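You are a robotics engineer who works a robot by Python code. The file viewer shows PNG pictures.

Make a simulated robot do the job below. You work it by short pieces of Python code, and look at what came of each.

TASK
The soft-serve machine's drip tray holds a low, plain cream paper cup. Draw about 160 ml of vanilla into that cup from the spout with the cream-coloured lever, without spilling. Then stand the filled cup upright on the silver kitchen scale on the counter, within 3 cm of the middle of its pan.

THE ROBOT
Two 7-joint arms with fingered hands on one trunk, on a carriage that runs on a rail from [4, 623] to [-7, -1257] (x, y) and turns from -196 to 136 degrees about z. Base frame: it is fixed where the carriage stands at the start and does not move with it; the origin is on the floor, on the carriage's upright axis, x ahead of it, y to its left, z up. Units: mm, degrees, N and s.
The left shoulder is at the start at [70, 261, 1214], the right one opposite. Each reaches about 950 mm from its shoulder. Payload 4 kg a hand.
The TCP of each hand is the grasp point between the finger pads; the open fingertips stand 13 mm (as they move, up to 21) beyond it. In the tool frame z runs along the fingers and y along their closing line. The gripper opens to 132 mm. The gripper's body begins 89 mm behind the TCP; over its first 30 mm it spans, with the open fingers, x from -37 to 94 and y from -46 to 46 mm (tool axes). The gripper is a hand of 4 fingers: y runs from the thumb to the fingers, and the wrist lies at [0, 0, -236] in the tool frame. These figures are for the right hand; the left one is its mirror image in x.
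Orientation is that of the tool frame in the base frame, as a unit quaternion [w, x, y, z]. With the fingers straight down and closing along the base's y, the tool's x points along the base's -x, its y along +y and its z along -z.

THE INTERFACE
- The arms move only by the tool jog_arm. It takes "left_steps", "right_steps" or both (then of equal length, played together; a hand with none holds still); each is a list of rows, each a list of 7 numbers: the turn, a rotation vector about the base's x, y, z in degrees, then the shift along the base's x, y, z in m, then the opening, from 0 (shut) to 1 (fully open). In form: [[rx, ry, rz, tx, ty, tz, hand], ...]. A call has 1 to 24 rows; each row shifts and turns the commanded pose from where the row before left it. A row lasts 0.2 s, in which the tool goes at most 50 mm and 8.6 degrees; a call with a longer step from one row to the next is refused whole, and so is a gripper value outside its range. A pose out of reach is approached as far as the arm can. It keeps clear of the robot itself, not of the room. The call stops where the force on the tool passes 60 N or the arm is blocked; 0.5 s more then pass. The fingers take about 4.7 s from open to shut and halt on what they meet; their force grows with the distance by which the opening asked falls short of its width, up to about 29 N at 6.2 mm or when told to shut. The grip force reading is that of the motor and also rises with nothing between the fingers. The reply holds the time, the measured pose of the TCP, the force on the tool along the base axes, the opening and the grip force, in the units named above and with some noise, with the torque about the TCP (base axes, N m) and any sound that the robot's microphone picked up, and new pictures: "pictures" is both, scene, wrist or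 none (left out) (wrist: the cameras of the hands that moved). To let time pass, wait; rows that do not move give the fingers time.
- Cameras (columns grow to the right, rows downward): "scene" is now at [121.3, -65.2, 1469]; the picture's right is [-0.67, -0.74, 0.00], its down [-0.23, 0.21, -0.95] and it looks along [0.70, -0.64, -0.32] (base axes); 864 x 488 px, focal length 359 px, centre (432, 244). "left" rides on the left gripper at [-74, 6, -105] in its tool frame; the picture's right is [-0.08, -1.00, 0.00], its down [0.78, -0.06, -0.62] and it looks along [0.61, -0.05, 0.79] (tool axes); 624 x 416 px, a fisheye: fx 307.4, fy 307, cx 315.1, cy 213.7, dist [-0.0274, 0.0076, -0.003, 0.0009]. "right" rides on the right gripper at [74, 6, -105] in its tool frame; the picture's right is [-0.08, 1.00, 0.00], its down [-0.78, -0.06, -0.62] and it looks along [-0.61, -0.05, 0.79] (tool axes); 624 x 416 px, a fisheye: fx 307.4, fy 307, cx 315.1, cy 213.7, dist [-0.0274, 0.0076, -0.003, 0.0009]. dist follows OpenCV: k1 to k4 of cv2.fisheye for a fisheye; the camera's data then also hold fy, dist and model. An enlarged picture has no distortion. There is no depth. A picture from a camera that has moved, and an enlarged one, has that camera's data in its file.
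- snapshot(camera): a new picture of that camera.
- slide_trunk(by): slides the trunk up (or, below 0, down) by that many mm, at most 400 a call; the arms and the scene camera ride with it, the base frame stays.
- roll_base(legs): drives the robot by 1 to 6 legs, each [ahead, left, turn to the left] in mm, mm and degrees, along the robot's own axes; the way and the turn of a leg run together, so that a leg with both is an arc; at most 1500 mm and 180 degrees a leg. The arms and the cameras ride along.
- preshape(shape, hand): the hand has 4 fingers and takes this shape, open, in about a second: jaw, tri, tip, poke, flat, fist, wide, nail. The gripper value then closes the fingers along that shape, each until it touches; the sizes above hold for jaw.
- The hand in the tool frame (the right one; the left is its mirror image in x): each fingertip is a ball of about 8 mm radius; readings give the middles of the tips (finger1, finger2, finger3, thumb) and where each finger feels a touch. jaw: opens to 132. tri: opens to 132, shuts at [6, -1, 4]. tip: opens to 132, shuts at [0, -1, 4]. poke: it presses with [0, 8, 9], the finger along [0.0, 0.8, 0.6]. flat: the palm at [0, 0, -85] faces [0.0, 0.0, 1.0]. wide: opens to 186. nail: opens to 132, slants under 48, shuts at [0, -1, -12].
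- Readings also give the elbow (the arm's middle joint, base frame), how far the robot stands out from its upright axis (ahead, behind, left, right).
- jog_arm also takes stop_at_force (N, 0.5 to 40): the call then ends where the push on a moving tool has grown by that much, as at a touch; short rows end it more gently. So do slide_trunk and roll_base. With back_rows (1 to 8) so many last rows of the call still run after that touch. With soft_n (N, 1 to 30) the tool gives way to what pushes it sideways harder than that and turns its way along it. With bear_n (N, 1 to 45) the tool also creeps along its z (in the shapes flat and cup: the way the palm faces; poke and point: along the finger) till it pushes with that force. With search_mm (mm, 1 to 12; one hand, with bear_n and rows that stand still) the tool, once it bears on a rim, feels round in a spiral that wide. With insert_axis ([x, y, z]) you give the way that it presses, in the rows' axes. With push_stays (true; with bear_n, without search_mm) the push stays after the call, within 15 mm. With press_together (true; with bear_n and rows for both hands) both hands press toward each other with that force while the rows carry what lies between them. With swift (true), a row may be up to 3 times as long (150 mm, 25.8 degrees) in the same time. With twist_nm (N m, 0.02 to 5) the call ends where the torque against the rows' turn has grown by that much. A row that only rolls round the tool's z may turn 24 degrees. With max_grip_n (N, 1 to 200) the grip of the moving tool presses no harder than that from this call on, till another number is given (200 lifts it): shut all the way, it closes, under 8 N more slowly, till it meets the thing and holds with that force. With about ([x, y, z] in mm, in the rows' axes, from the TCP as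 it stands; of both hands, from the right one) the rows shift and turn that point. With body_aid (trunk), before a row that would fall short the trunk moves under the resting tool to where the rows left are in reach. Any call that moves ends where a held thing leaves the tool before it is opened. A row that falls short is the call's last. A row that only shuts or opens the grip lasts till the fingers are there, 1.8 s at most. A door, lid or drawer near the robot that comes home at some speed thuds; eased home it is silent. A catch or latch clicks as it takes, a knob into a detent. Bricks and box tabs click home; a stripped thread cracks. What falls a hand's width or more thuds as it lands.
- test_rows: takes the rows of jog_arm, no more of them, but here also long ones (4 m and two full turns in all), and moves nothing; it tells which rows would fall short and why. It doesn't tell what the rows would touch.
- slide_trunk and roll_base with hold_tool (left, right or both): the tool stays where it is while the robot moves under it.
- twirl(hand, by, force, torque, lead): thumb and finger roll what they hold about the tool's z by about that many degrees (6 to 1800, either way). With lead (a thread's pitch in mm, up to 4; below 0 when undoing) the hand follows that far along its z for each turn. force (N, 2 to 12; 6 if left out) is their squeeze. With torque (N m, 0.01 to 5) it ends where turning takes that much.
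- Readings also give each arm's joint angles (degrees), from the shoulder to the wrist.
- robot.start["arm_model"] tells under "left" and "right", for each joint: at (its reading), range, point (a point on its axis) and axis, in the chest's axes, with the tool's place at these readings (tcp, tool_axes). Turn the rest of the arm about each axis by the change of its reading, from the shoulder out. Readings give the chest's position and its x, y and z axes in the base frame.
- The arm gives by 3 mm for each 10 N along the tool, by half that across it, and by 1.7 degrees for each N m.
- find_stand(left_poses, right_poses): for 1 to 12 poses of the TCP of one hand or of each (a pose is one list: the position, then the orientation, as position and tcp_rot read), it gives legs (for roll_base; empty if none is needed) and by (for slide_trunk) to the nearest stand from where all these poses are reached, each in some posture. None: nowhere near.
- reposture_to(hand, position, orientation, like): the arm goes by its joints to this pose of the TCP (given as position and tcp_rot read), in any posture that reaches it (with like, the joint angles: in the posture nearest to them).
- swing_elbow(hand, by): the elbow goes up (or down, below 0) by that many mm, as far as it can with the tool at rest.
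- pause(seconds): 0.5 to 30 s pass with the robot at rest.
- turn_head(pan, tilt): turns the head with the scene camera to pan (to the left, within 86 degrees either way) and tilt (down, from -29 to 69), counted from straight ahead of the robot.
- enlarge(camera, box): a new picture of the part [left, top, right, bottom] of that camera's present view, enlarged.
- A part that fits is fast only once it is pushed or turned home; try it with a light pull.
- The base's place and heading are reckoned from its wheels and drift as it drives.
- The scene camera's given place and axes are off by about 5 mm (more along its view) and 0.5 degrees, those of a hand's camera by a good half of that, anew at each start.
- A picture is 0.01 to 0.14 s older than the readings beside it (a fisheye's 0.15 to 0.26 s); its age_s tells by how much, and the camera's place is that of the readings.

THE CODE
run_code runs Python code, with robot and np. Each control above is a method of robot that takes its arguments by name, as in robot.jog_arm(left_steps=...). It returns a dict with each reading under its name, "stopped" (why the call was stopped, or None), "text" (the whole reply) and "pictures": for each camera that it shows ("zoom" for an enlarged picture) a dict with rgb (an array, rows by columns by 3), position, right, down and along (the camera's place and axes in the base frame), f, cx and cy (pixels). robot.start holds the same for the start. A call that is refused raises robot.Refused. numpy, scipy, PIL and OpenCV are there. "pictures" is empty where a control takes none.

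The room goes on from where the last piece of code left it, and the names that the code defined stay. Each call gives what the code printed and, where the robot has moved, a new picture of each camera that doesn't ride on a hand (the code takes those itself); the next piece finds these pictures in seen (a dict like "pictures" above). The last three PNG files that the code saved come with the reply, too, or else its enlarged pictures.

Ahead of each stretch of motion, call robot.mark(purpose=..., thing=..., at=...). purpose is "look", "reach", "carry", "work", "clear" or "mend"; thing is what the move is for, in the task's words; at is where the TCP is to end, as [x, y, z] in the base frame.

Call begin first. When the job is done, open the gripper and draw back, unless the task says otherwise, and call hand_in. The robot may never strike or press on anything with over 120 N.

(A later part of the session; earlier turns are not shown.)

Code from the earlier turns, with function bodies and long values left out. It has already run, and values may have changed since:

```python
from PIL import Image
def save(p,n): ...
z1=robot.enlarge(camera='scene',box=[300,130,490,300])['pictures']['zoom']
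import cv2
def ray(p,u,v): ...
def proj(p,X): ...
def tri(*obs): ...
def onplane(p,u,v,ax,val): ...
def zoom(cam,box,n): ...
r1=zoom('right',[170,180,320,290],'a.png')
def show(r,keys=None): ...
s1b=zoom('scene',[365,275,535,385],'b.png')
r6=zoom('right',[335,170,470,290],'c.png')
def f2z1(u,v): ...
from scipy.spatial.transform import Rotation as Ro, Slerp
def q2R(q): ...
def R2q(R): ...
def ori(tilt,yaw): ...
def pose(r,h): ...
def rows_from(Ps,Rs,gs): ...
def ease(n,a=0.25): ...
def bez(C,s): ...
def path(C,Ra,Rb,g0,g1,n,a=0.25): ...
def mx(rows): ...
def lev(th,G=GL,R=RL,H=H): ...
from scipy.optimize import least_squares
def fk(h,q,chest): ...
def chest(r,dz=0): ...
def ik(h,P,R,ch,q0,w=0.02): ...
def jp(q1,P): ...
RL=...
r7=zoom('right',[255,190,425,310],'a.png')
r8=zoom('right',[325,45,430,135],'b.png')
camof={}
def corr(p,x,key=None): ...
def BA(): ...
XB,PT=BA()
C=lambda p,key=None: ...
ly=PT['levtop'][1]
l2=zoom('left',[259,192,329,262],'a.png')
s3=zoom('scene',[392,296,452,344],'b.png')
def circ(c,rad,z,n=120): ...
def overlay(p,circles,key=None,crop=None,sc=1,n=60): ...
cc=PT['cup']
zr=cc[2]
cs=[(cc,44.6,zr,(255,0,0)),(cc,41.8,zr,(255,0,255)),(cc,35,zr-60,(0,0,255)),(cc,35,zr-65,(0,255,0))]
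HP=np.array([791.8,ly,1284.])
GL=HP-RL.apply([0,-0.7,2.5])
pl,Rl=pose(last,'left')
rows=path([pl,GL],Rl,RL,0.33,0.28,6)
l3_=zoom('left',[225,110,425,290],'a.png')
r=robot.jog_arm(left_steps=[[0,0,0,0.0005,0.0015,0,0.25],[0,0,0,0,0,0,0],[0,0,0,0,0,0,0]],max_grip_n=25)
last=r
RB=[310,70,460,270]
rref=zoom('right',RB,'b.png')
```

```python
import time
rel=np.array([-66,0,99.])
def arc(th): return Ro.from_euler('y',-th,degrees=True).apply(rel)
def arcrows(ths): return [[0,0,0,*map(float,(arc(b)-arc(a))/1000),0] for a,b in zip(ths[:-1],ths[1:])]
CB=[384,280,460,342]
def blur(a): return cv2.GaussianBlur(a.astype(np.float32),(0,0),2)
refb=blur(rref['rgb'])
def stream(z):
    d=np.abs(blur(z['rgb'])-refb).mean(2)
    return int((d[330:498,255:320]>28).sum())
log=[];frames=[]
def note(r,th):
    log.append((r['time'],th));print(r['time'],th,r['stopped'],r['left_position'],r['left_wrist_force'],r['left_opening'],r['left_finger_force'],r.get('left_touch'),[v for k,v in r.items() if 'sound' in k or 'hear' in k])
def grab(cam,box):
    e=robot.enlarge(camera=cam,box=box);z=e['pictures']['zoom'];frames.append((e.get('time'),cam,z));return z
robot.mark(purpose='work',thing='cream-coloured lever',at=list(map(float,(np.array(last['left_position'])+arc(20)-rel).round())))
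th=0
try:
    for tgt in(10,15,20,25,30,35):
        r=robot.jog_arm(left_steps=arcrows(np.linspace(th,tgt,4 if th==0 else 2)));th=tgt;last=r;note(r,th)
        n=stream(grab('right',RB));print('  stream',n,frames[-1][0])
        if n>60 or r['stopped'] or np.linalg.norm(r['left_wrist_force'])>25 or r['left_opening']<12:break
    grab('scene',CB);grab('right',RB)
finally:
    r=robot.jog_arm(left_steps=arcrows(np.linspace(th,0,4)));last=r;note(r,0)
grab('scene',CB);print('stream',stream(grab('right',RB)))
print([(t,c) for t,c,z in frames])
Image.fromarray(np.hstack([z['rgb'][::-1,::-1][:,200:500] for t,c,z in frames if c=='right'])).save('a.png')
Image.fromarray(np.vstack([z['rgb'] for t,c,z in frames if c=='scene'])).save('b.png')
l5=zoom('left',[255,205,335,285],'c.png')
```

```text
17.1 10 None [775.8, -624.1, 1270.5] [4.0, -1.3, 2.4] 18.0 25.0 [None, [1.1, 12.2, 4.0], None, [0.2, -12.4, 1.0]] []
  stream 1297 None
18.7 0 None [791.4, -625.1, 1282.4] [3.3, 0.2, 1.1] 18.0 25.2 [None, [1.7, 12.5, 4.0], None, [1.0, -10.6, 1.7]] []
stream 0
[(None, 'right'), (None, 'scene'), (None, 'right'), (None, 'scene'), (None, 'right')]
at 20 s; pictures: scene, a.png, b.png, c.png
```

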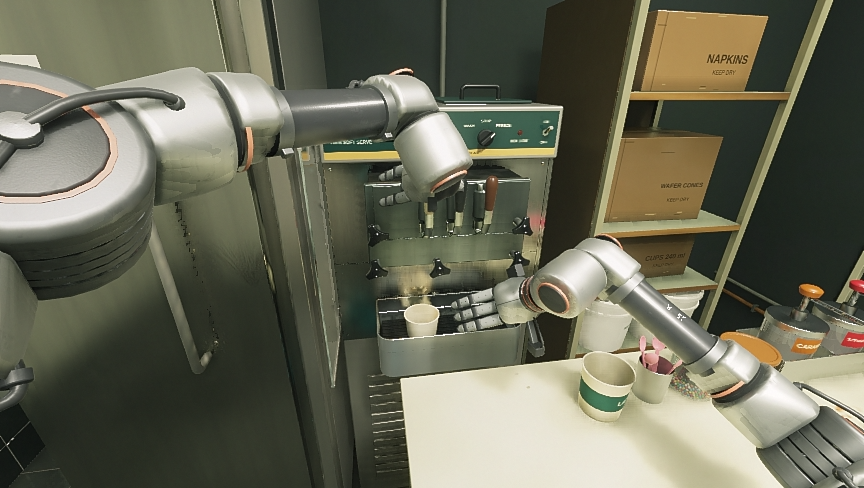

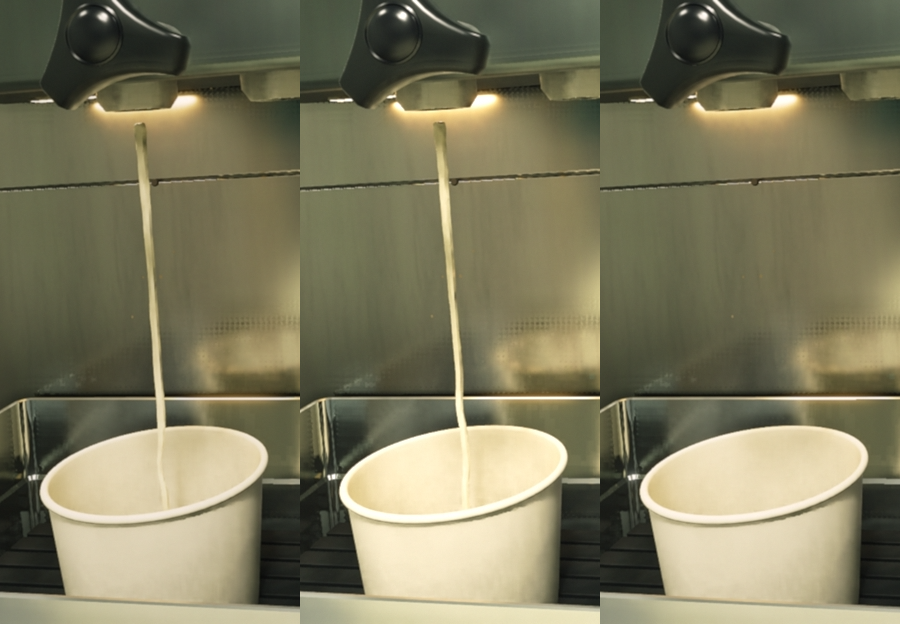

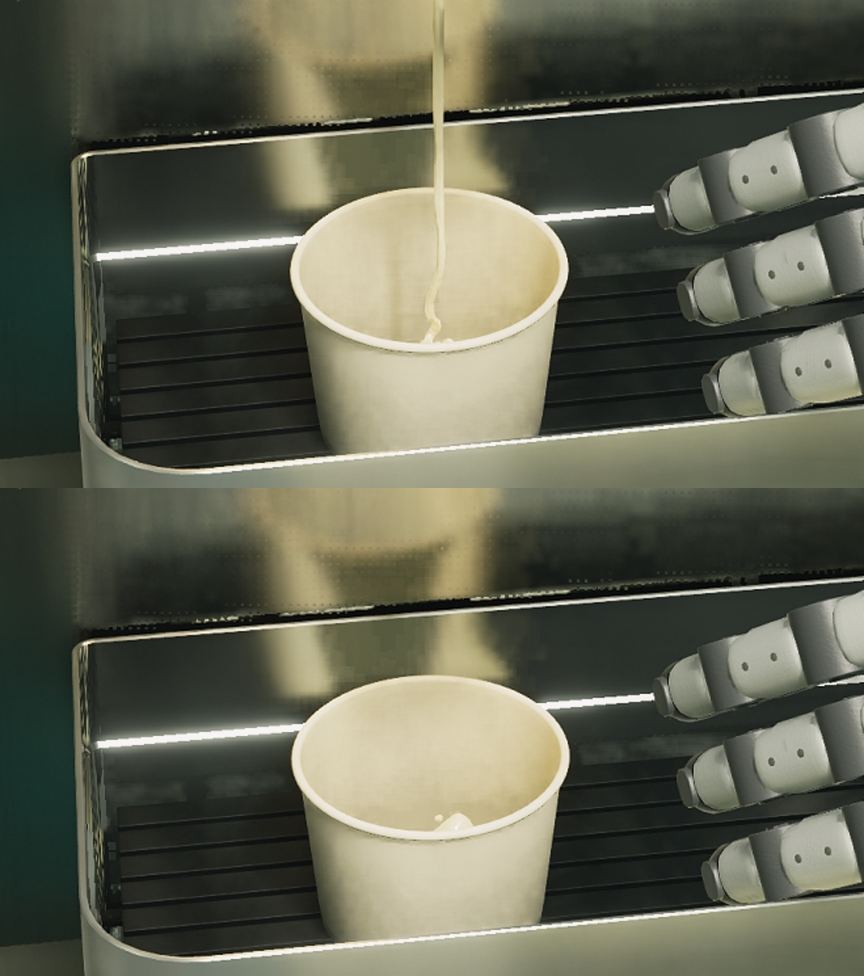

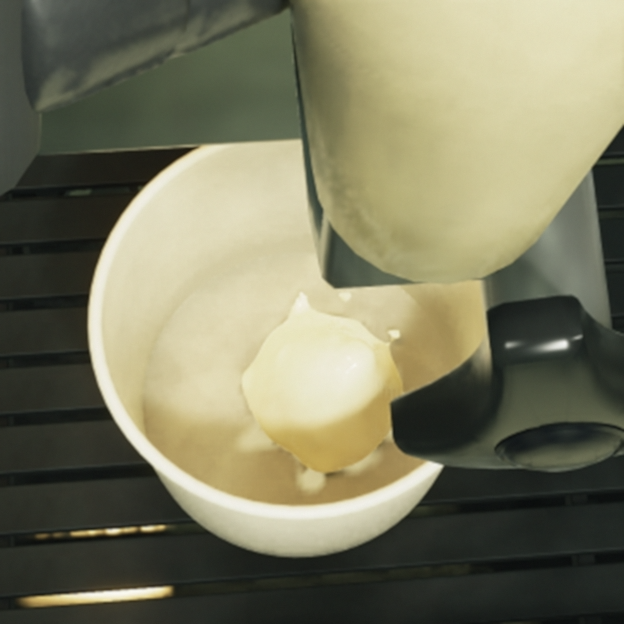

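```python
sA=zoom('scene',[392,296,452,344],'a.png')
lA=zoom('left',[262,218,328,284],'b.png')
print(robot.snapshot(camera='scene')['text'])
Cl=C(l5,('l',9));Cs=C(frames[3][2],('s',1))
print('apex',tri((Cl,345,352),(Cs,458,815-488)))
pts=np.array([onplane(Cl,u,v,2,876) for u,v in[(243,378),(262,425),(322,472),(375,450),(402,388),(388,343),(350,318),(305,308),(268,340)]]);print(pts)
print('floor',[onplane(Cl,u,v,2,876) for u,v in[(145,400),(170,310),(250,250)]])
print('rim',[onplane(Cl,u,v,2,930) for u,v in[(88,325),(300,520)]])
```

```text
taken
apex (array([ 902.4, -633.9,  904.5]), [0.5, 0.5])
[[ 907.9 -611.7  876. ]
 [ 896.1 -615.4  876. ]
 [ 883.9 -628.4  876. ]
 [ 888.1 -641.   876. ]
 [ 902.6 -648.5  876. ]
 [ 913.9 -646.2  876. ]
 [ 920.8 -637.7  876. ]
 [ 924.2 -627.3  876. ]
 [ 916.8 -618.1  876. ]]
floor [array([ 904.3, -588.8,  876. ]), array([ 926. , -595.5,  876. ]), array([ 939.9, -615.2,  876. ])]
rim [array([ 903.4, -579.8,  930. ]), array([ 858. , -621.3,  930. ])]
at 21 s; pictures: a.png, b.png
```

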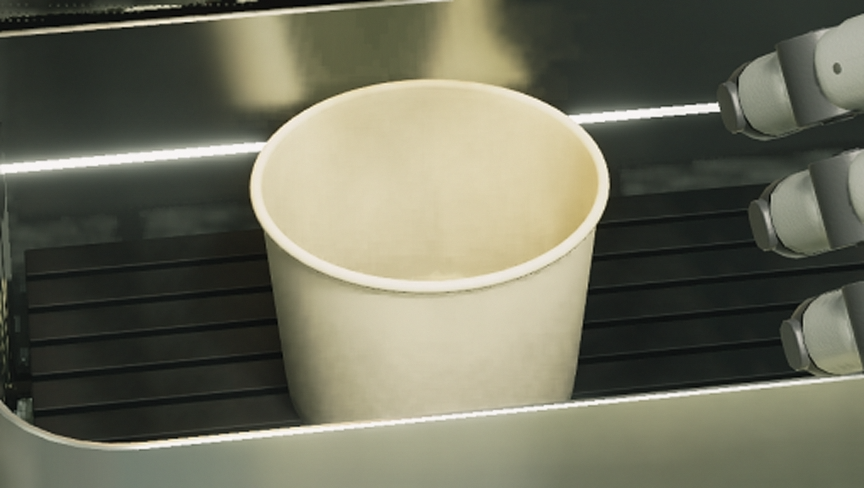

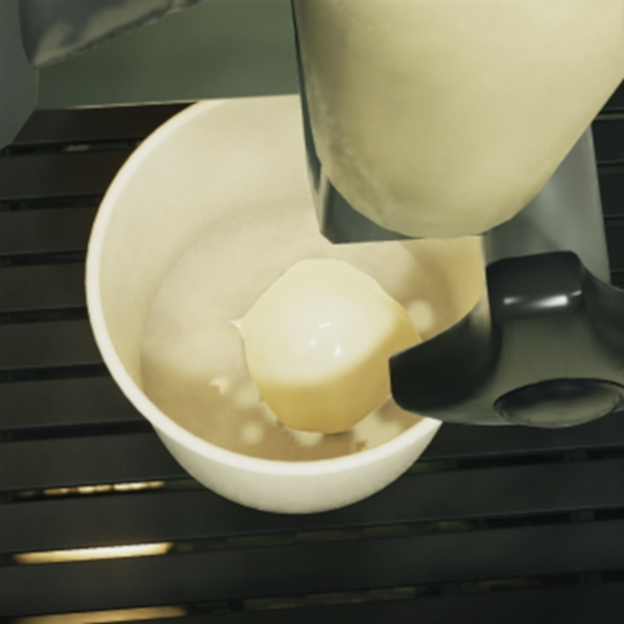

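```python
r=robot.pause(seconds=2);last=r;note(r,0)
lB=zoom('left',[262,218,328,284],'b.png')
zoom('scene',[310,100,570,170],'a.png');
```

```text
22.7 0 None [791.3, -625.2, 1282.4] [2.6, 0.2, 0.2] 18.0 25.2 [None, [0.6, 11.7, 3.9], None, [0.1, -10.9, 2.4]] []
at 23 s; pictures: scene, b.png, a.png
```

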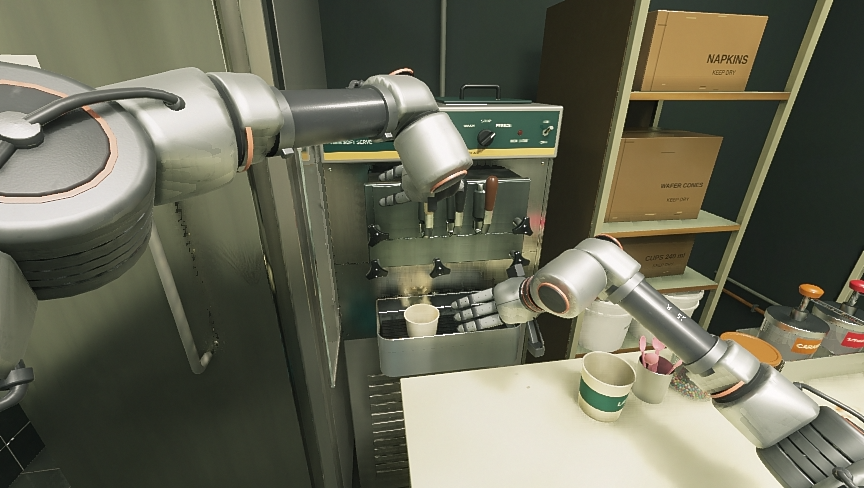

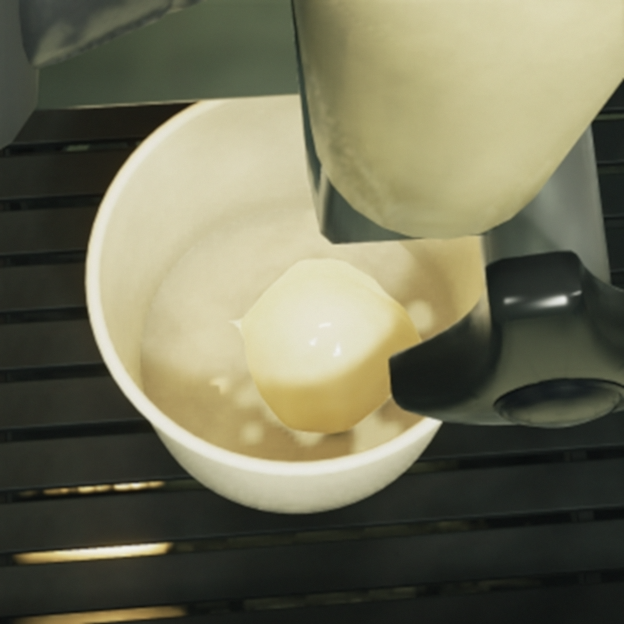

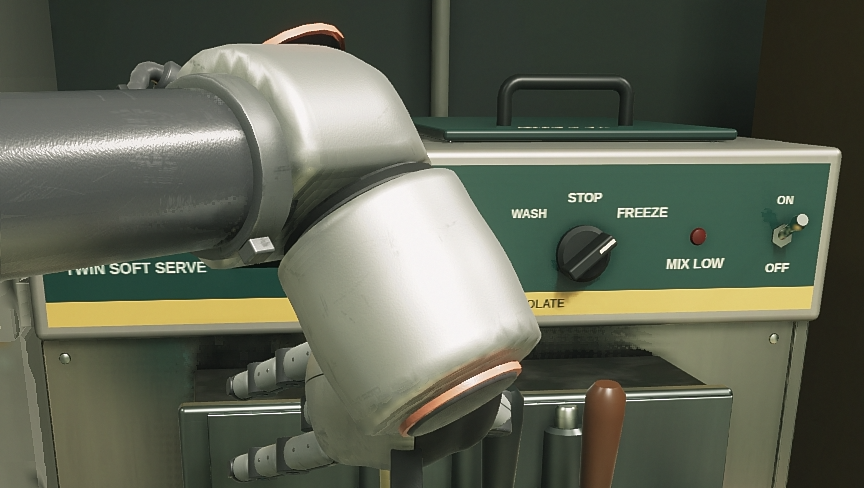

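```python
frames=[]
robot.mark(purpose='work',thing='cream-coloured lever',at=list(map(float,(np.array(last['left_position'])+arc(12)-rel).round())))
try:
    r=robot.jog_arm(left_steps=arcrows(np.linspace(0,12,4)));last=r;note(r,12);t0=r['time']
    while True:
        n=stream(grab('right',RB));grab('scene',CB)
        rate=max(11,10*(n/1297)**2);T=min(6.5,105/rate-1.0)
        r=robot.pause(seconds=0.5);last=r
        print('  ',r['time'],n,round(rate,1),round(T,1),r['left_position'])
        if r['time']-t0>T-0.4:break
finally:
    r=robot.jog_arm(left_steps=arcrows(np.linspace(12,0,4)));last=r;note(r,0)
r=robot.pause(seconds=2);last=r
sB=grab('scene',CB);rB=grab('right',RB);print('stream',stream(rB))
Image.fromarray(np.hstack([z['rgb'][::-1,::-1][:,230:480] for t,c,z in frames if c=='right'])).save('a.png')
Image.fromarray(np.hstack([z['rgb'][100:420,280:580] for t,c,z in frames if c=='scene'])).save('b.png')
lC=zoom('left',[262,218,328,284],'c.png')
```

```text
23.7 12 None [773.2, -624.9, 1266.9] [4.8, -0.7, 2.2] 18.0 24.8 [None, [0.7, 11.7, 4.2], None, [-0.3, -12.3, 2.2]] []
   24.6 1482 13.1 6.5 [773.2, -624.9, 1266.8]
   25.5 1572 14.7 6.1 [773.1, -624.9, 1266.8]
   26.4 1351 11 6.5 [773.1, -624.9, 1266.8]
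   27.4 1619 15.6 5.7 [773.1, -624.9, 1266.8]
   28.4 1469 12.8 6.5 [773.1, -624.9, 1266.8]
   29.3 1827 19.8 4.3 [773.1, -624.9, 1266.8]
30.3 0 None [791.3, -624.9, 1282.7] [1.4, -1.5, 1.8] 18.0 25.4 [None, [-0.1, 12.3, 3.3], None, [0.4, -11.3, 1.7]] []
stream 0
at 32 s; pictures: scene, a.png, c.png
```

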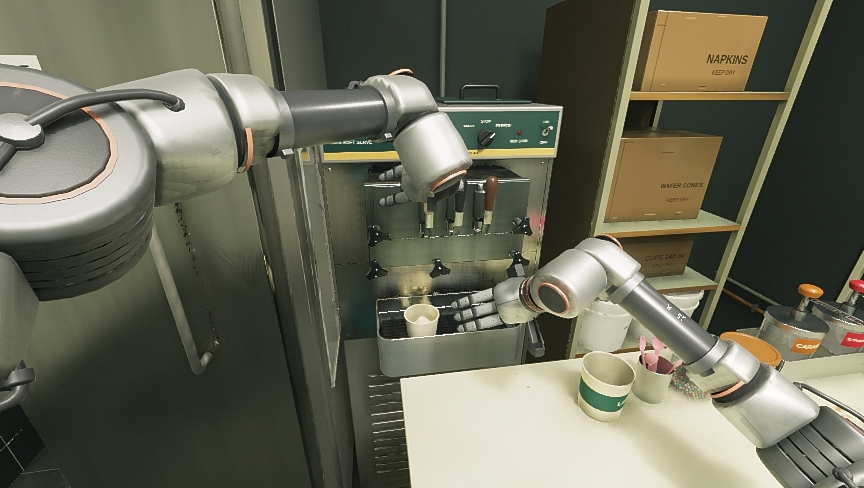

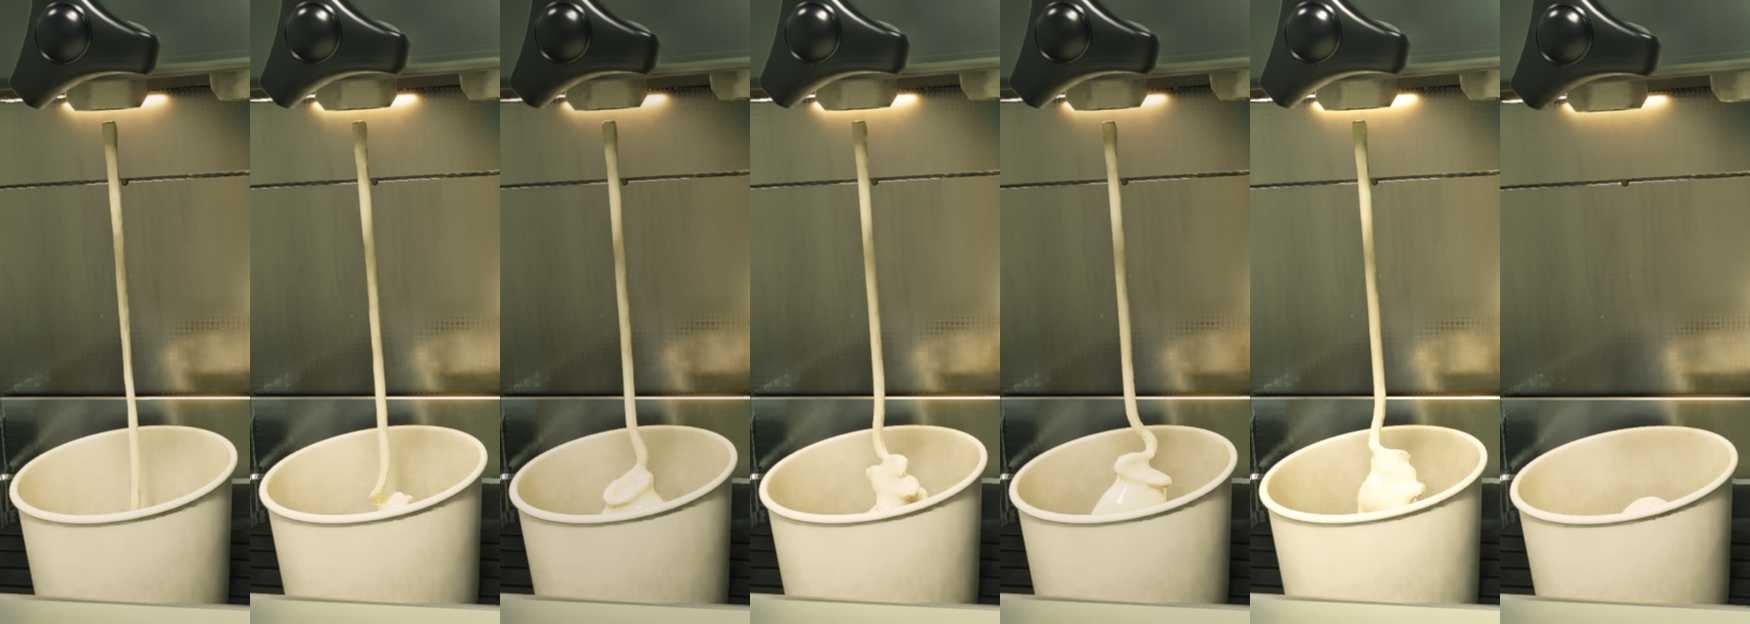

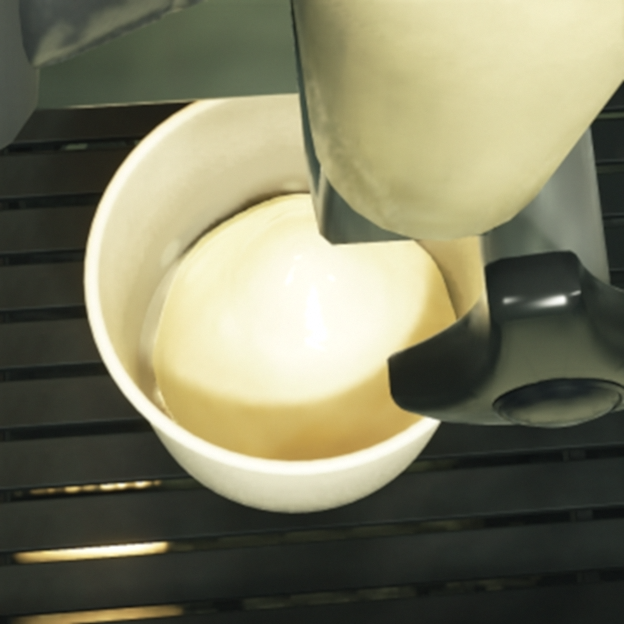

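```python
sC=zoom('scene',[392,296,452,344],'a.png')
rC=zoom('right',[332,60,422,135],'b.png')
lC=zoom('left',[262,218,328,284],'c.png')
def enh(im,lo=120):
    a=im.astype(np.float32);hi=np.percentile(a.reshape(-1,3),99.5,axis=0);return np.clip((a-hi*0.55)/(hi*0.45)*255,0,255).astype(np.uint8)
def E(p): q=dict(p);q['rgb']=enh(p['rgb']);return q
rw=lambda z:35.7+0.111*(z-876)
cs=[(cc,44.6,zr,(255,0,0)),(cc,rw(876),876,(0,0,255)),(cc,rw(886),886,(0,200,0))]
Image.fromarray(overlay(E(sC),cs,('s',1))).save('a.png')
Image.fromarray(overlay(E(rC),cs[:1],('r',3))).save('b.png')
Image.fromarray(overlay(lC,cs,('l',9))).save('c.png')
```

```text
at 32 s; pictures: a.png, b.png, c.png
```

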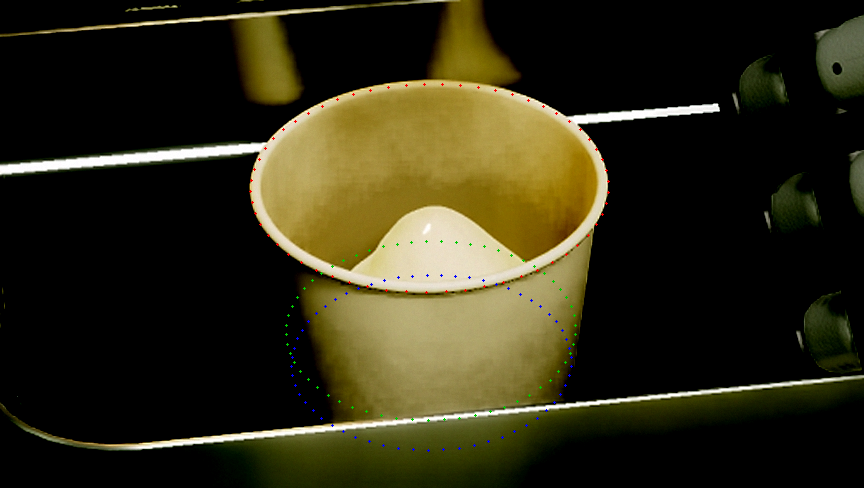

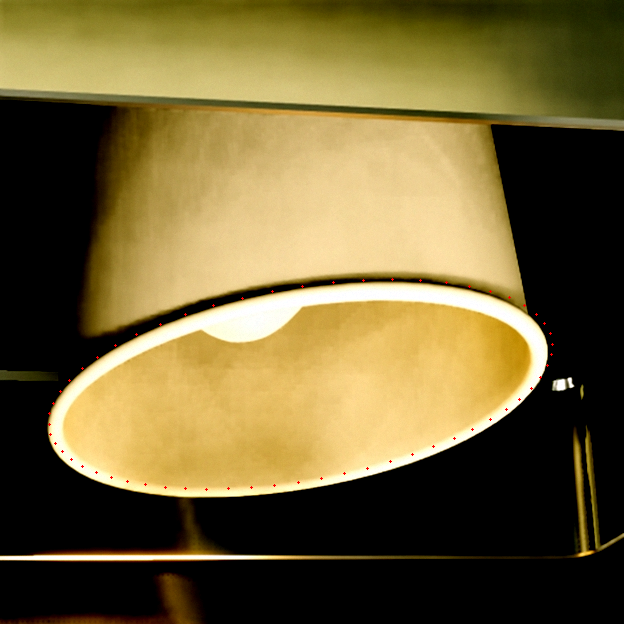

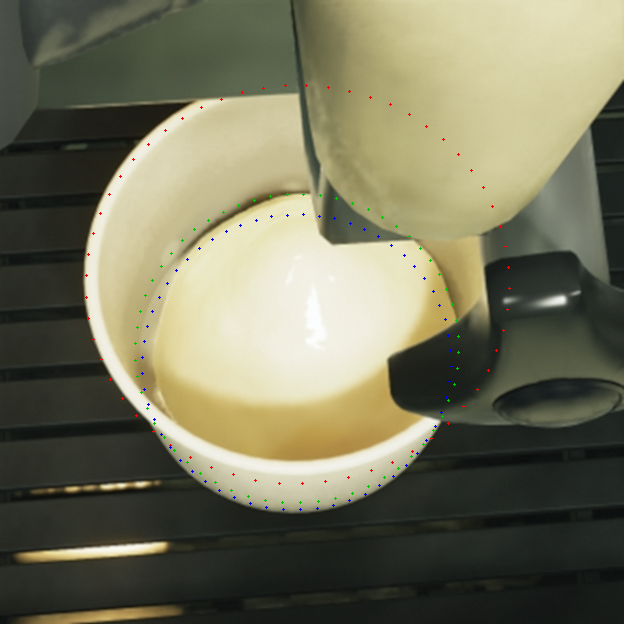

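```python
def surf(x,X,Y):
    r=np.hypot(X-x[0],Y-x[1]);return x[2]-x[3]*(np.sqrt(r*r+x[4]**2)-abs(x[4]))+x[5]*r*r/100
def wallhit(p,u,v):
    o,d=ray(p,u,v);t=np.arange(0,1300,0.1);P=o+t[:,None]*d
    ins=(np.hypot(P[:,0]-cc[0],P[:,1]-cc[1])<rw(P[:,2]))&(P[:,2]<931)&(P[:,2]>876)
    return P[np.where(ins)[0][-1]]
def vol(x):
    g=np.arange(-43,43,0.5);X,Y=np.meshgrid(g,g);R=np.hypot(X,Y)
    lo=np.maximum(876,876+(R-35.7)/0.111);return (np.clip(surf(x,X+cc[0],Y+cc[1])-lo,0,None)*(R<42)).sum()*0.25/1000
def fit(sil,wall,za=920):
    rays=[]
    for p,pts in sil:
        for u,v in pts:
            o,d=ray(p,u,v);t0=(cc-o)@d;P=o+(t0+np.arange(-70,90,0.25))[:,None]*d
            rays.append(P[np.hypot(P[:,0]-cc[0],P[:,1]-cc[1])<rw(P[:,2])])
    W=np.array([wallhit(p,u,v) for p,pts in wall for u,v in pts]);print(W.round(1))
    def f(x):
        return np.r_[[np.min(P[:,2]-surf(x,P[:,0],P[:,1])) for P in rays],0.5*(W[:,2]-surf(x,W[:,0],W[:,1])),0.03*(x[4]-8)]
    s=least_squares(f,[904,-627,za,1.2,8,0]);print(s.x.round(2),s.fun.round(1),'V',vol(s.x));return s.x
sil=[(C(sC,('s',1)),[(352,268),(375,248),(395,225),(412,211),(435,205),(458,211),(480,226),(500,242),(523,259)]),(C(rC,('r',3)),[(205,326),(222,336),(244,339),(267,334),(287,322),(303,304)])]
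wall=[(C(lC,('l',9)),[(300,194),(250,205),(200,240),(168,290),(156,350),(420,245),(445,280),(456,320)])]
xm=fit(sil,wall)
print([round(float(surf(xm,xm[0]+r,xm[1])),1) for r in range(0,42,5)])
Image.fromarray(np.hstack([enh(z['rgb'][100:420,280:580]) for t,c,z in frames if c=='scene'][-5:])).save('b.png')
```

```text
[[ 937.7 -627.6  885.9]
 [ 936.5 -615.8  884. ]
 [ 930.4 -603.6  879.3]
 [ 919.7 -595.5  876. ]
 [ 905.3 -592.2  876.1]
 [ 922.4 -654.6  887. ]
 [ 913.  -659.5  887.8]
 [ 903.7 -661.2  886.3]]
[ 9.0806e+02 -6.2844e+02  9.1520e+02  1.8100e+00  1.2620e+01  6.8000e-01] [-0.1 -0.4  1.4  1.9  0.8 -0.3 -1.1 -1.3 -0.4 -0.3 -0.1 -0.5 -0.4  0.
 -0.2  0.   0.  -0.9 -1.6 -0.7  0.7  2.1  2.4  0.1] V 64.99889569036374
[915.2, 913.7, 909.6, 904.1, 898.0, 891.7, 885.4, 879.1, 873.1]
at 32 s; pictures: b.png
```

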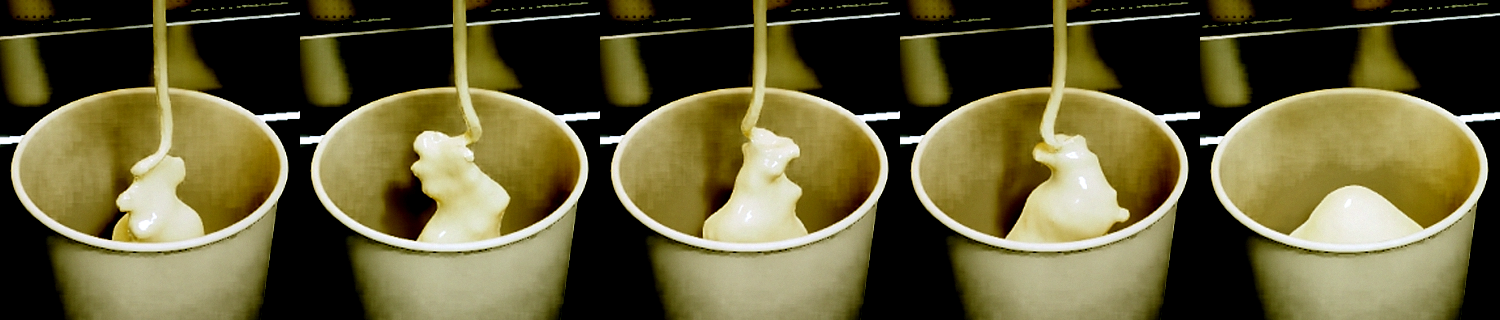

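```python
frames=[]
robot.mark(purpose='work',thing='cream-coloured lever',at=list(map(float,(np.array(last['left_position'])+arc(12)-rel).round())))
try:
    r=robot.jog_arm(left_steps=arcrows(np.linspace(0,12,4)));last=r;note(r,12);t0=r['time']
    while True:
        left=9.0-(r['time']-t0)
        if left<1.9:
            if left>0.4: r=robot.pause(seconds=max(0.5,left-0.1))
            print('end',r['time']);break
        n=stream(grab('right',RB));grab('scene',CB)
        r=robot.pause(seconds=0.9);last=r
        print('  ',r['time'],n,r['left_position'])
finally:
    r=robot.jog_arm(left_steps=arcrows(np.linspace(12,0,4)));last=r;note(r,0)
r=robot.pause(seconds=2.5);last=r
Image.fromarray(np.hstack([z['rgb'][::-1,::-1][:,230:480] for t,c,z in frames if c=='right'])).save('a.png')
sD=robot.enlarge(camera='scene',box=[392,296,452,344])['pictures']['zoom']
rD=robot.enlarge(camera='right',box=[332,60,422,135])['pictures']['zoom']
lD=robot.enlarge(camera='left',box=[262,218,328,284])['pictures']['zoom']
Image.fromarray(enh(sD['rgb'])).save('b.png')
Image.fromarray(np.hstack([enh(rD['rgb']),enh(lD['rgb'])])).save('c.png')
```

```text
33.4 12 None [773.4, -624.6, 1266.3] [3.3, -0.2, 2.5] 18.0 25.1 [None, [0.6, 11.6, 4.1], None, [0.7, -10.9, 2.7]] []
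   34.7 1420 [773.4, -624.6, 1266.3]
   36.2 1581 [773.4, -624.6, 1266.3]
   37.5 1555 [773.4, -624.6, 1266.3]
   38.8 1658 [773.4, -624.6, 1266.3]
   40.2 1530 [773.4, -624.6, 1266.3]
   41.5 1550 [773.4, -624.6, 1266.3]
end 42.3
43.5 0 None [790.6, -624.4, 1282.4] [3.8, -2.0, 0.1] 18.0 24.9 [None, [1.0, 11.1, 4.2], None, [0.2, -12.0, 1.9]] []
at 46 s; pictures: scene, a.png, b.png, c.png
```

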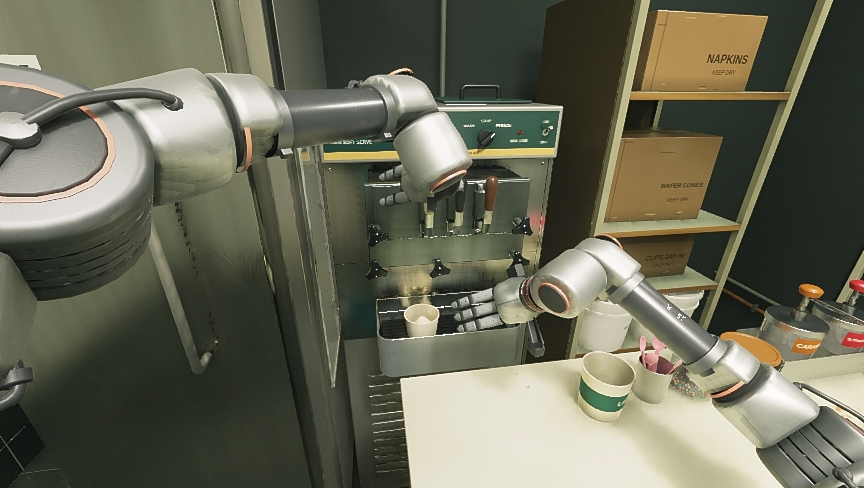

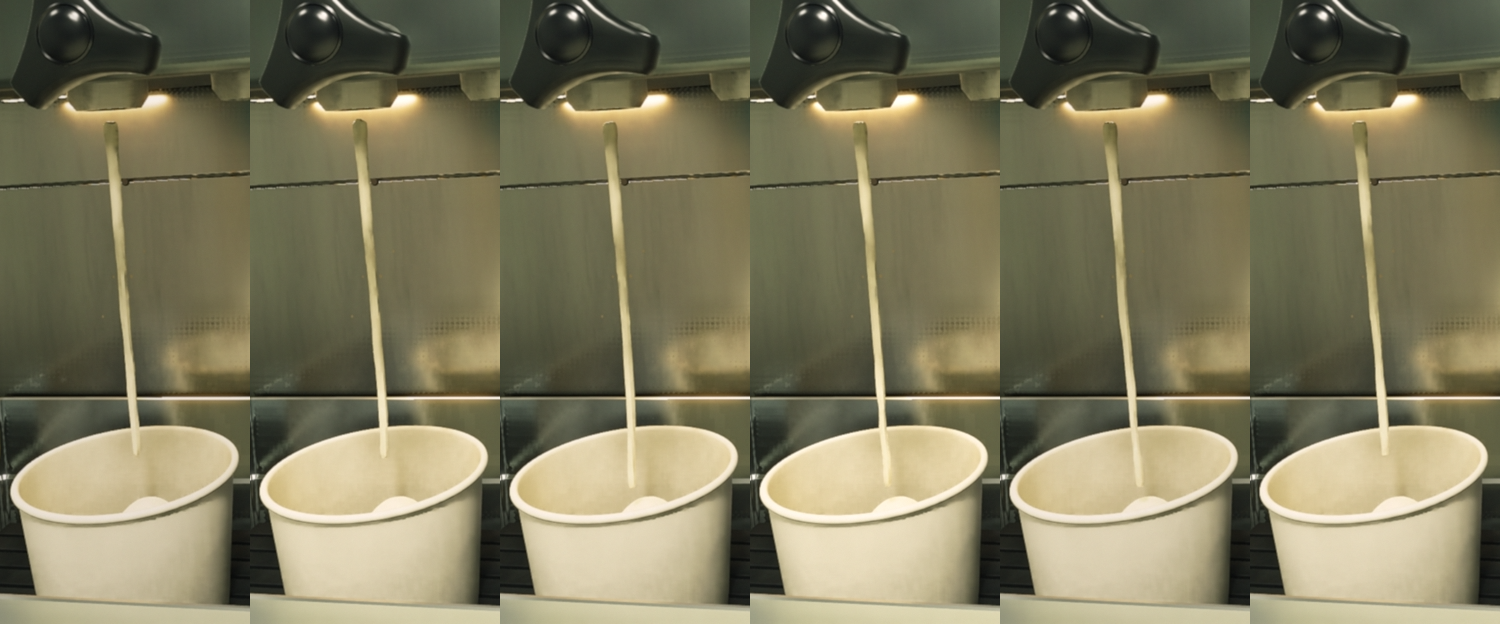

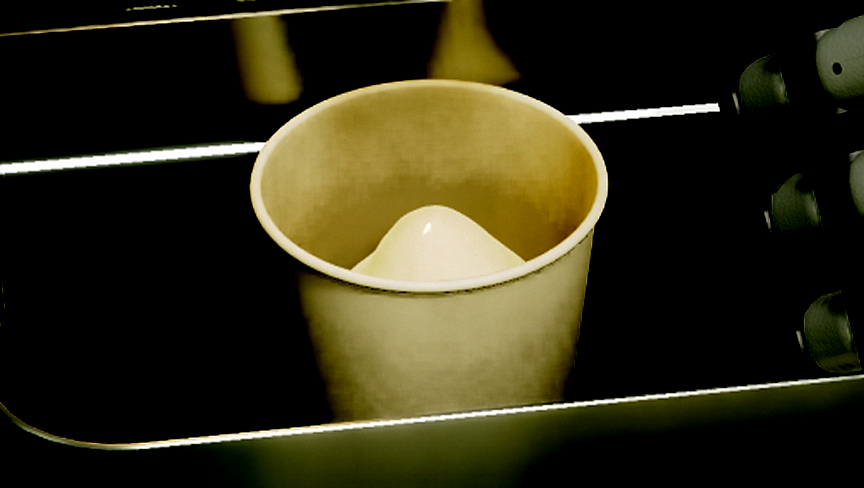

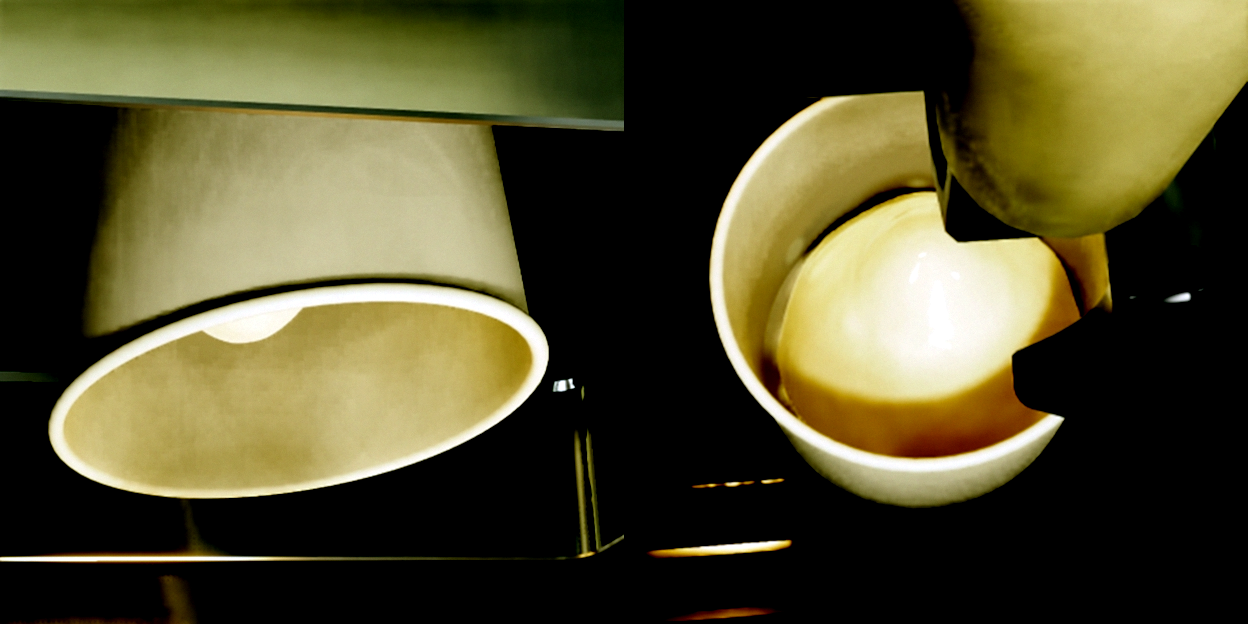

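```python
Image.fromarray(np.hstack([z['rgb'][0:480,270:590] for t,c,z in frames if c=='scene'][-5:])).save('a.png')
r=robot.pause(seconds=3);last=r;print(r['text'])
zoom('left',[200,170,440,330],'b.png');zoom('scene',[365,275,535,385],'c.png');
```

```text
time: 49.0
left_position: [790.9, -624.4, 1282.4]
left_tcp_rot: [0.534, 0.058, 0.843, -0.037]
left_wrist_force: [3.1, -1.6, -0.4]
left_mean force: [2.77, -1.03, 0.03]
left_wrist_torque: [-0.01, 0.04, -0.05]
left_opening: 18.0
left_finger_force: 24.9
left_shape: tip
left_fingertips: [[-23.4, 87.4, -0.5], [-0.5, 15.9, 5.1], [23.3, 87.3, 0.5], [0.3, -18.9, 3.5]]
left_touch: [-, [0.7, 12.5, 4.5], -, [-0.2, -11.8, 1.0]]
left_joint angles: [124.4, -10.7, -119.3, 46.7, -94.9, 47.1, -28.0]
left_elbow: [370.1, -338.0, 1405.6]
right_position: [725.9, -740.1, 1050.9]
right_tcp_rot: [0.418, -0.11, 0.9, 0.052]
right_wrist_force: [0.3, 0.5, 0.1]
right_mean force: [0.03, -0.14, 0.06]
right_wrist_torque: [0.0, -0.01, 0.02]
right_opening: 132.0
right_finger_force: 0.1
right_shape: jaw
right_fingertips: [[23.6, 73.5, 4.6], [-0.6, 74.0, 5.1], [-22.6, 73.5, 5.2], [0.7, -74.8, 3.8]]
right_joint angles: [57.4, 42.4, -39.0, 96.6, -132.3, 71.8, 112.5]
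right_elbow: [326.0, -998.7, 1076.5]
trunk travel left (down, up): [-691.0, 249.0]
robot x, y, heading: [-0.9, -507.2, 0.4]
stands out: [828.0, 219.0, 1340.0, 964.0]
chest position: [-3.0, -505.3, 1213.9]
chest axes: [[1.0, 0.0094, -0.0005], [-0.0094, 1.0, 0.0002], [0.0005, -0.0002, 1.0]]
head pan, tilt: [-10.1, 23.9]
at 49 s; pictures: scene, a.png, b.png, c.png
```

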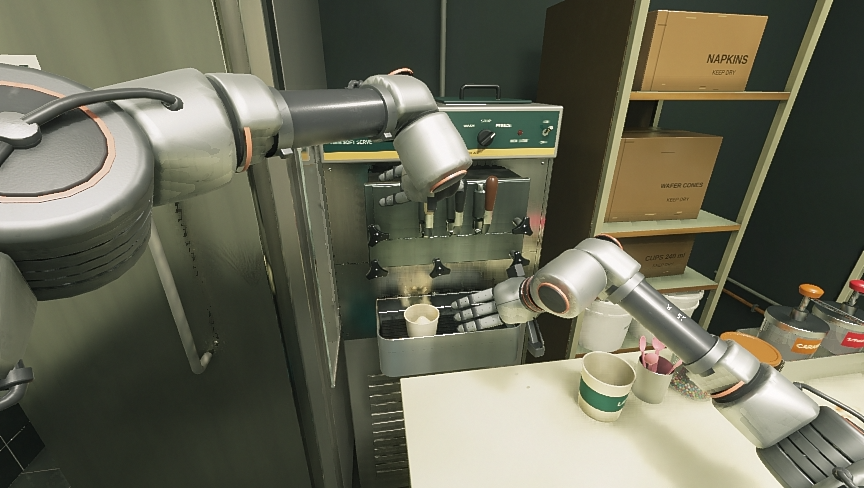

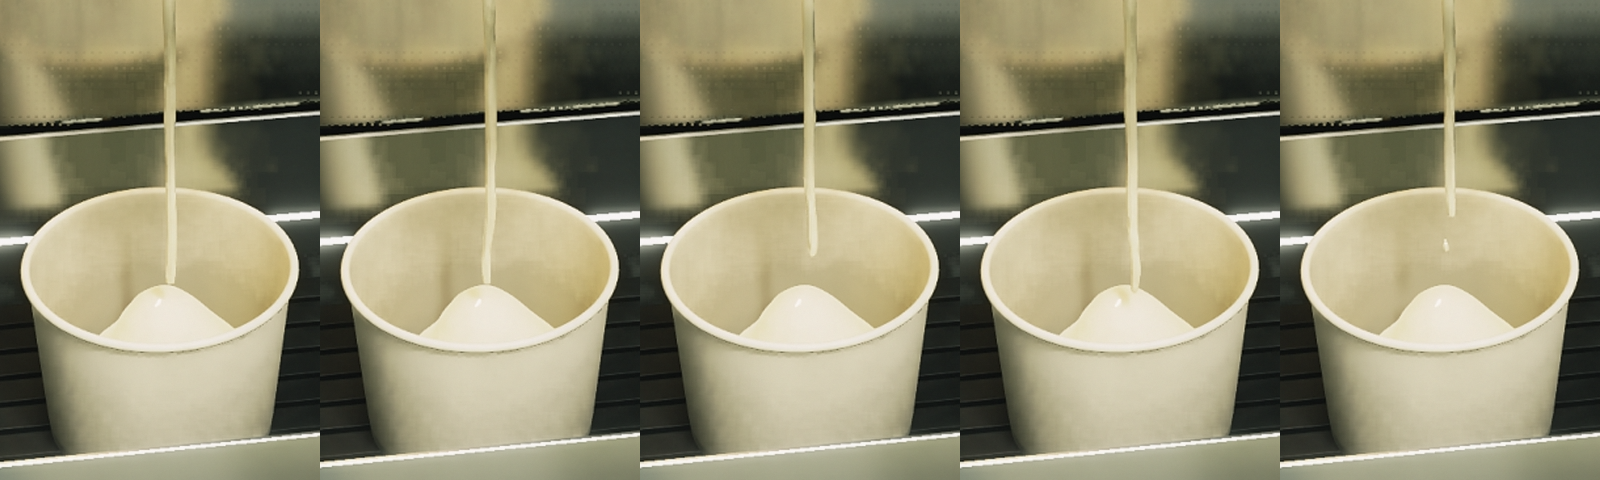

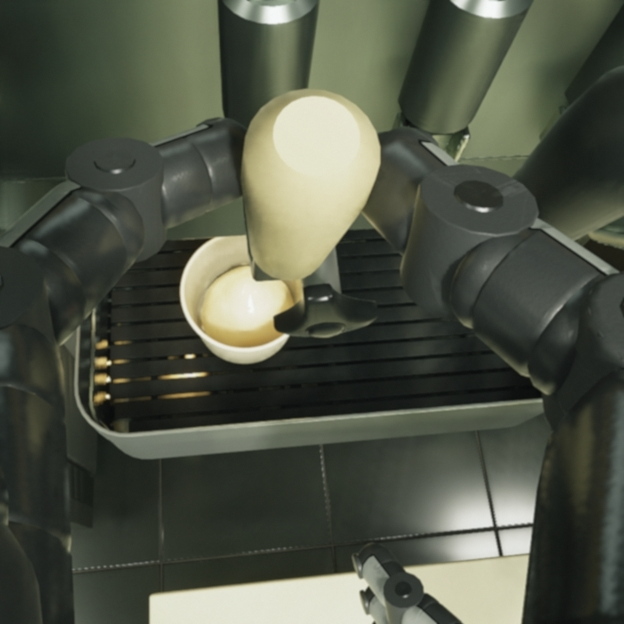

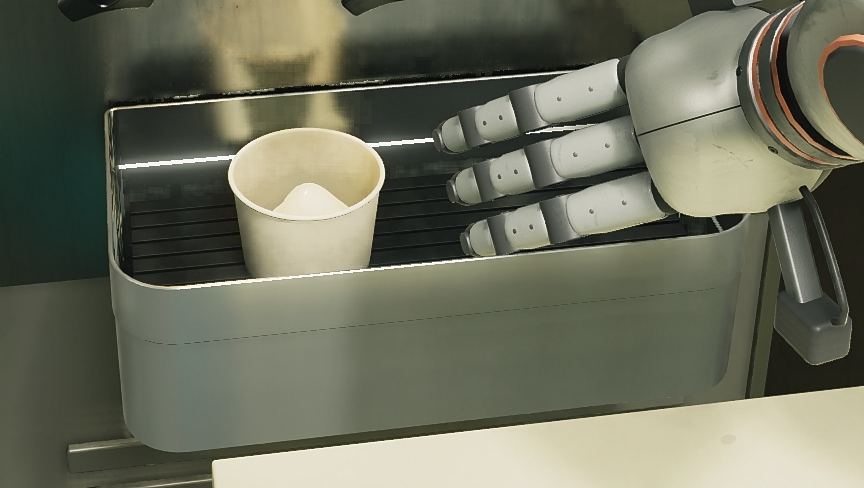

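```python
print('tray front',[onplane(C(s1b),u,v,2,930.6) for u,v in[(180,287),(400,265),(700,236)]],[onplane(C(r8),u,v,2,930.6) for u,v in[(20,186),(600,216)]])
print('knob lobes',[onplane(C(r7),u,v,0,824) for u,v in[(398,320),(408,292),(555,247),(588,280),(528,448)]],'door bottom',onplane(C(r7),200,310,0,870))
RG=ori(45,4);GR=np.array([cc[0],cc[1]-0.3,905.])-RG.apply([0,-0.7,4.5]);preR=GR-RG.apply([0,0,65])
pr,Rr=pose(last,'right')
t=rows_from([pr,preR,GR,[880,-640,928],[868,-745,960],[850,-745,1000],[720,-760,1060]],[Rr]+[RG]*6,[1]*7)
tx=robot.test_rows(right_steps=t)['text'];print(GR,tx)
if tx.startswith('every'):
    robot.mark(purpose='clear',thing='cream-coloured lever',at=[640,-500,1330])
    r=robot.jog_arm(left_steps=[[0,0,0,0,0,0,0.3]]);last=r;note(r,0)
    if r['left_opening']>32:
        pl,Rl=pose(last,'left');pr,Rr=pose(last,'right')
        rl=path([pl,pl-RL.apply([0,0,110]),[640,-500,1330]],Rl,Rl,0.3,0.3,11)
        rr=path([pr,preR-RG.apply([0,0,90]),preR],Rr,RG,1,0.88,11)
        robot.mark(purpose='reach',thing='cream paper cup',at=list(map(float,GR.round())))
        r=robot.jog_arm(left_steps=rl,right_steps=rr,pictures='wrist');last=r
        show(r,['stopped','time','position','rot','force','opening','joint a','elbow','tips','sound']);print(preR)
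        R5=r['pictures']['right']
        Image.fromarray(overlay(R5,[(cc,44.6,zr,(255,0,0))],('r',9),sc=2)).save('a.png');save(r['pictures']['left'],'b.png')
        zoom('scene',[310,100,570,245],'c.png')
```

```text
tray front [array([ 810.5, -546.2,  930.6]), array([ 810.1, -661. ,  930.6]), array([ 808.7, -825.3,  930.6])] [array([ 809.6, -704.9,  930.6]), array([ 809.8, -608.3,  930.6])]
knob lobes [array([ 824. , -680.8, 1086.8]), array([ 824. , -677.9, 1080.7]), array([ 824. , -640.9, 1073. ]), array([ 824. , -633.2, 1081.2]), array([ 824. , -651.5, 1118.5])] door bottom [ 870.  -718.1 1084.9]
[ 897.77004972 -624.2928811   908.18198052] every row is in reach
right fingertips at the last pose, as now bent (base frame): [[701.0, -688.0, 1041.0], [717.0, -687.0, 1057.0], [733.0, -686.0, 1074.0], [727.0, -836.0, 1058.0]]
50.8 0 None [789.4, -626.4, 1282.3] [0.5, 1.2, 0.1] 40.3 0.2 None []
stopped : None
time : 53.6
left_position : [641.7, -498.4, 1329.7]
left_tcp_rot : [0.535, 0.057, 0.842, -0.037]
left_wrist_force : [0.4, 0.4, -0.3]
left_opening : 40.3
left_finger_force : 0.0
left_fingertips : [[-23.5, 102.2, -11.6], [-0.5, 28.3, 4.9], [22.7, 101.9, -11.7], [-0.3, -30.2, 3.3]]
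left_joint angles : [148.6, 11.7, -121.7, 93.4, -98.3, 50.1, -8.0]
left_elbow : [269.1, -190.9, 1524.3]
right_position : [852.3, -628.2, 954.1]
right_tcp_rot : [0.385, -0.032, 0.922, 0.013]
right_wrist_force : [0.4, -0.2, -0.9]
right_opening : 113.9
right_finger_force : 0.0
right_fingertips : [[23.2, 65.9, 5.5], [0.4, 66.9, 6.6], [-23.2, 65.7, 5.2], [-0.2, -66.2, 3.4]]
right_joint angles : [67.0, 15.2, -50.4, 56.8, -148.3, 62.0, 119.0]
right_elbow : [414.4, -836.8, 1089.0]
chest position : [-3.6, -505.2, 1213.9]
[ 851.92006992 -627.49902401  954.14392129]
at 54 s; pictures: scene, a.png, b.png, c.png
```

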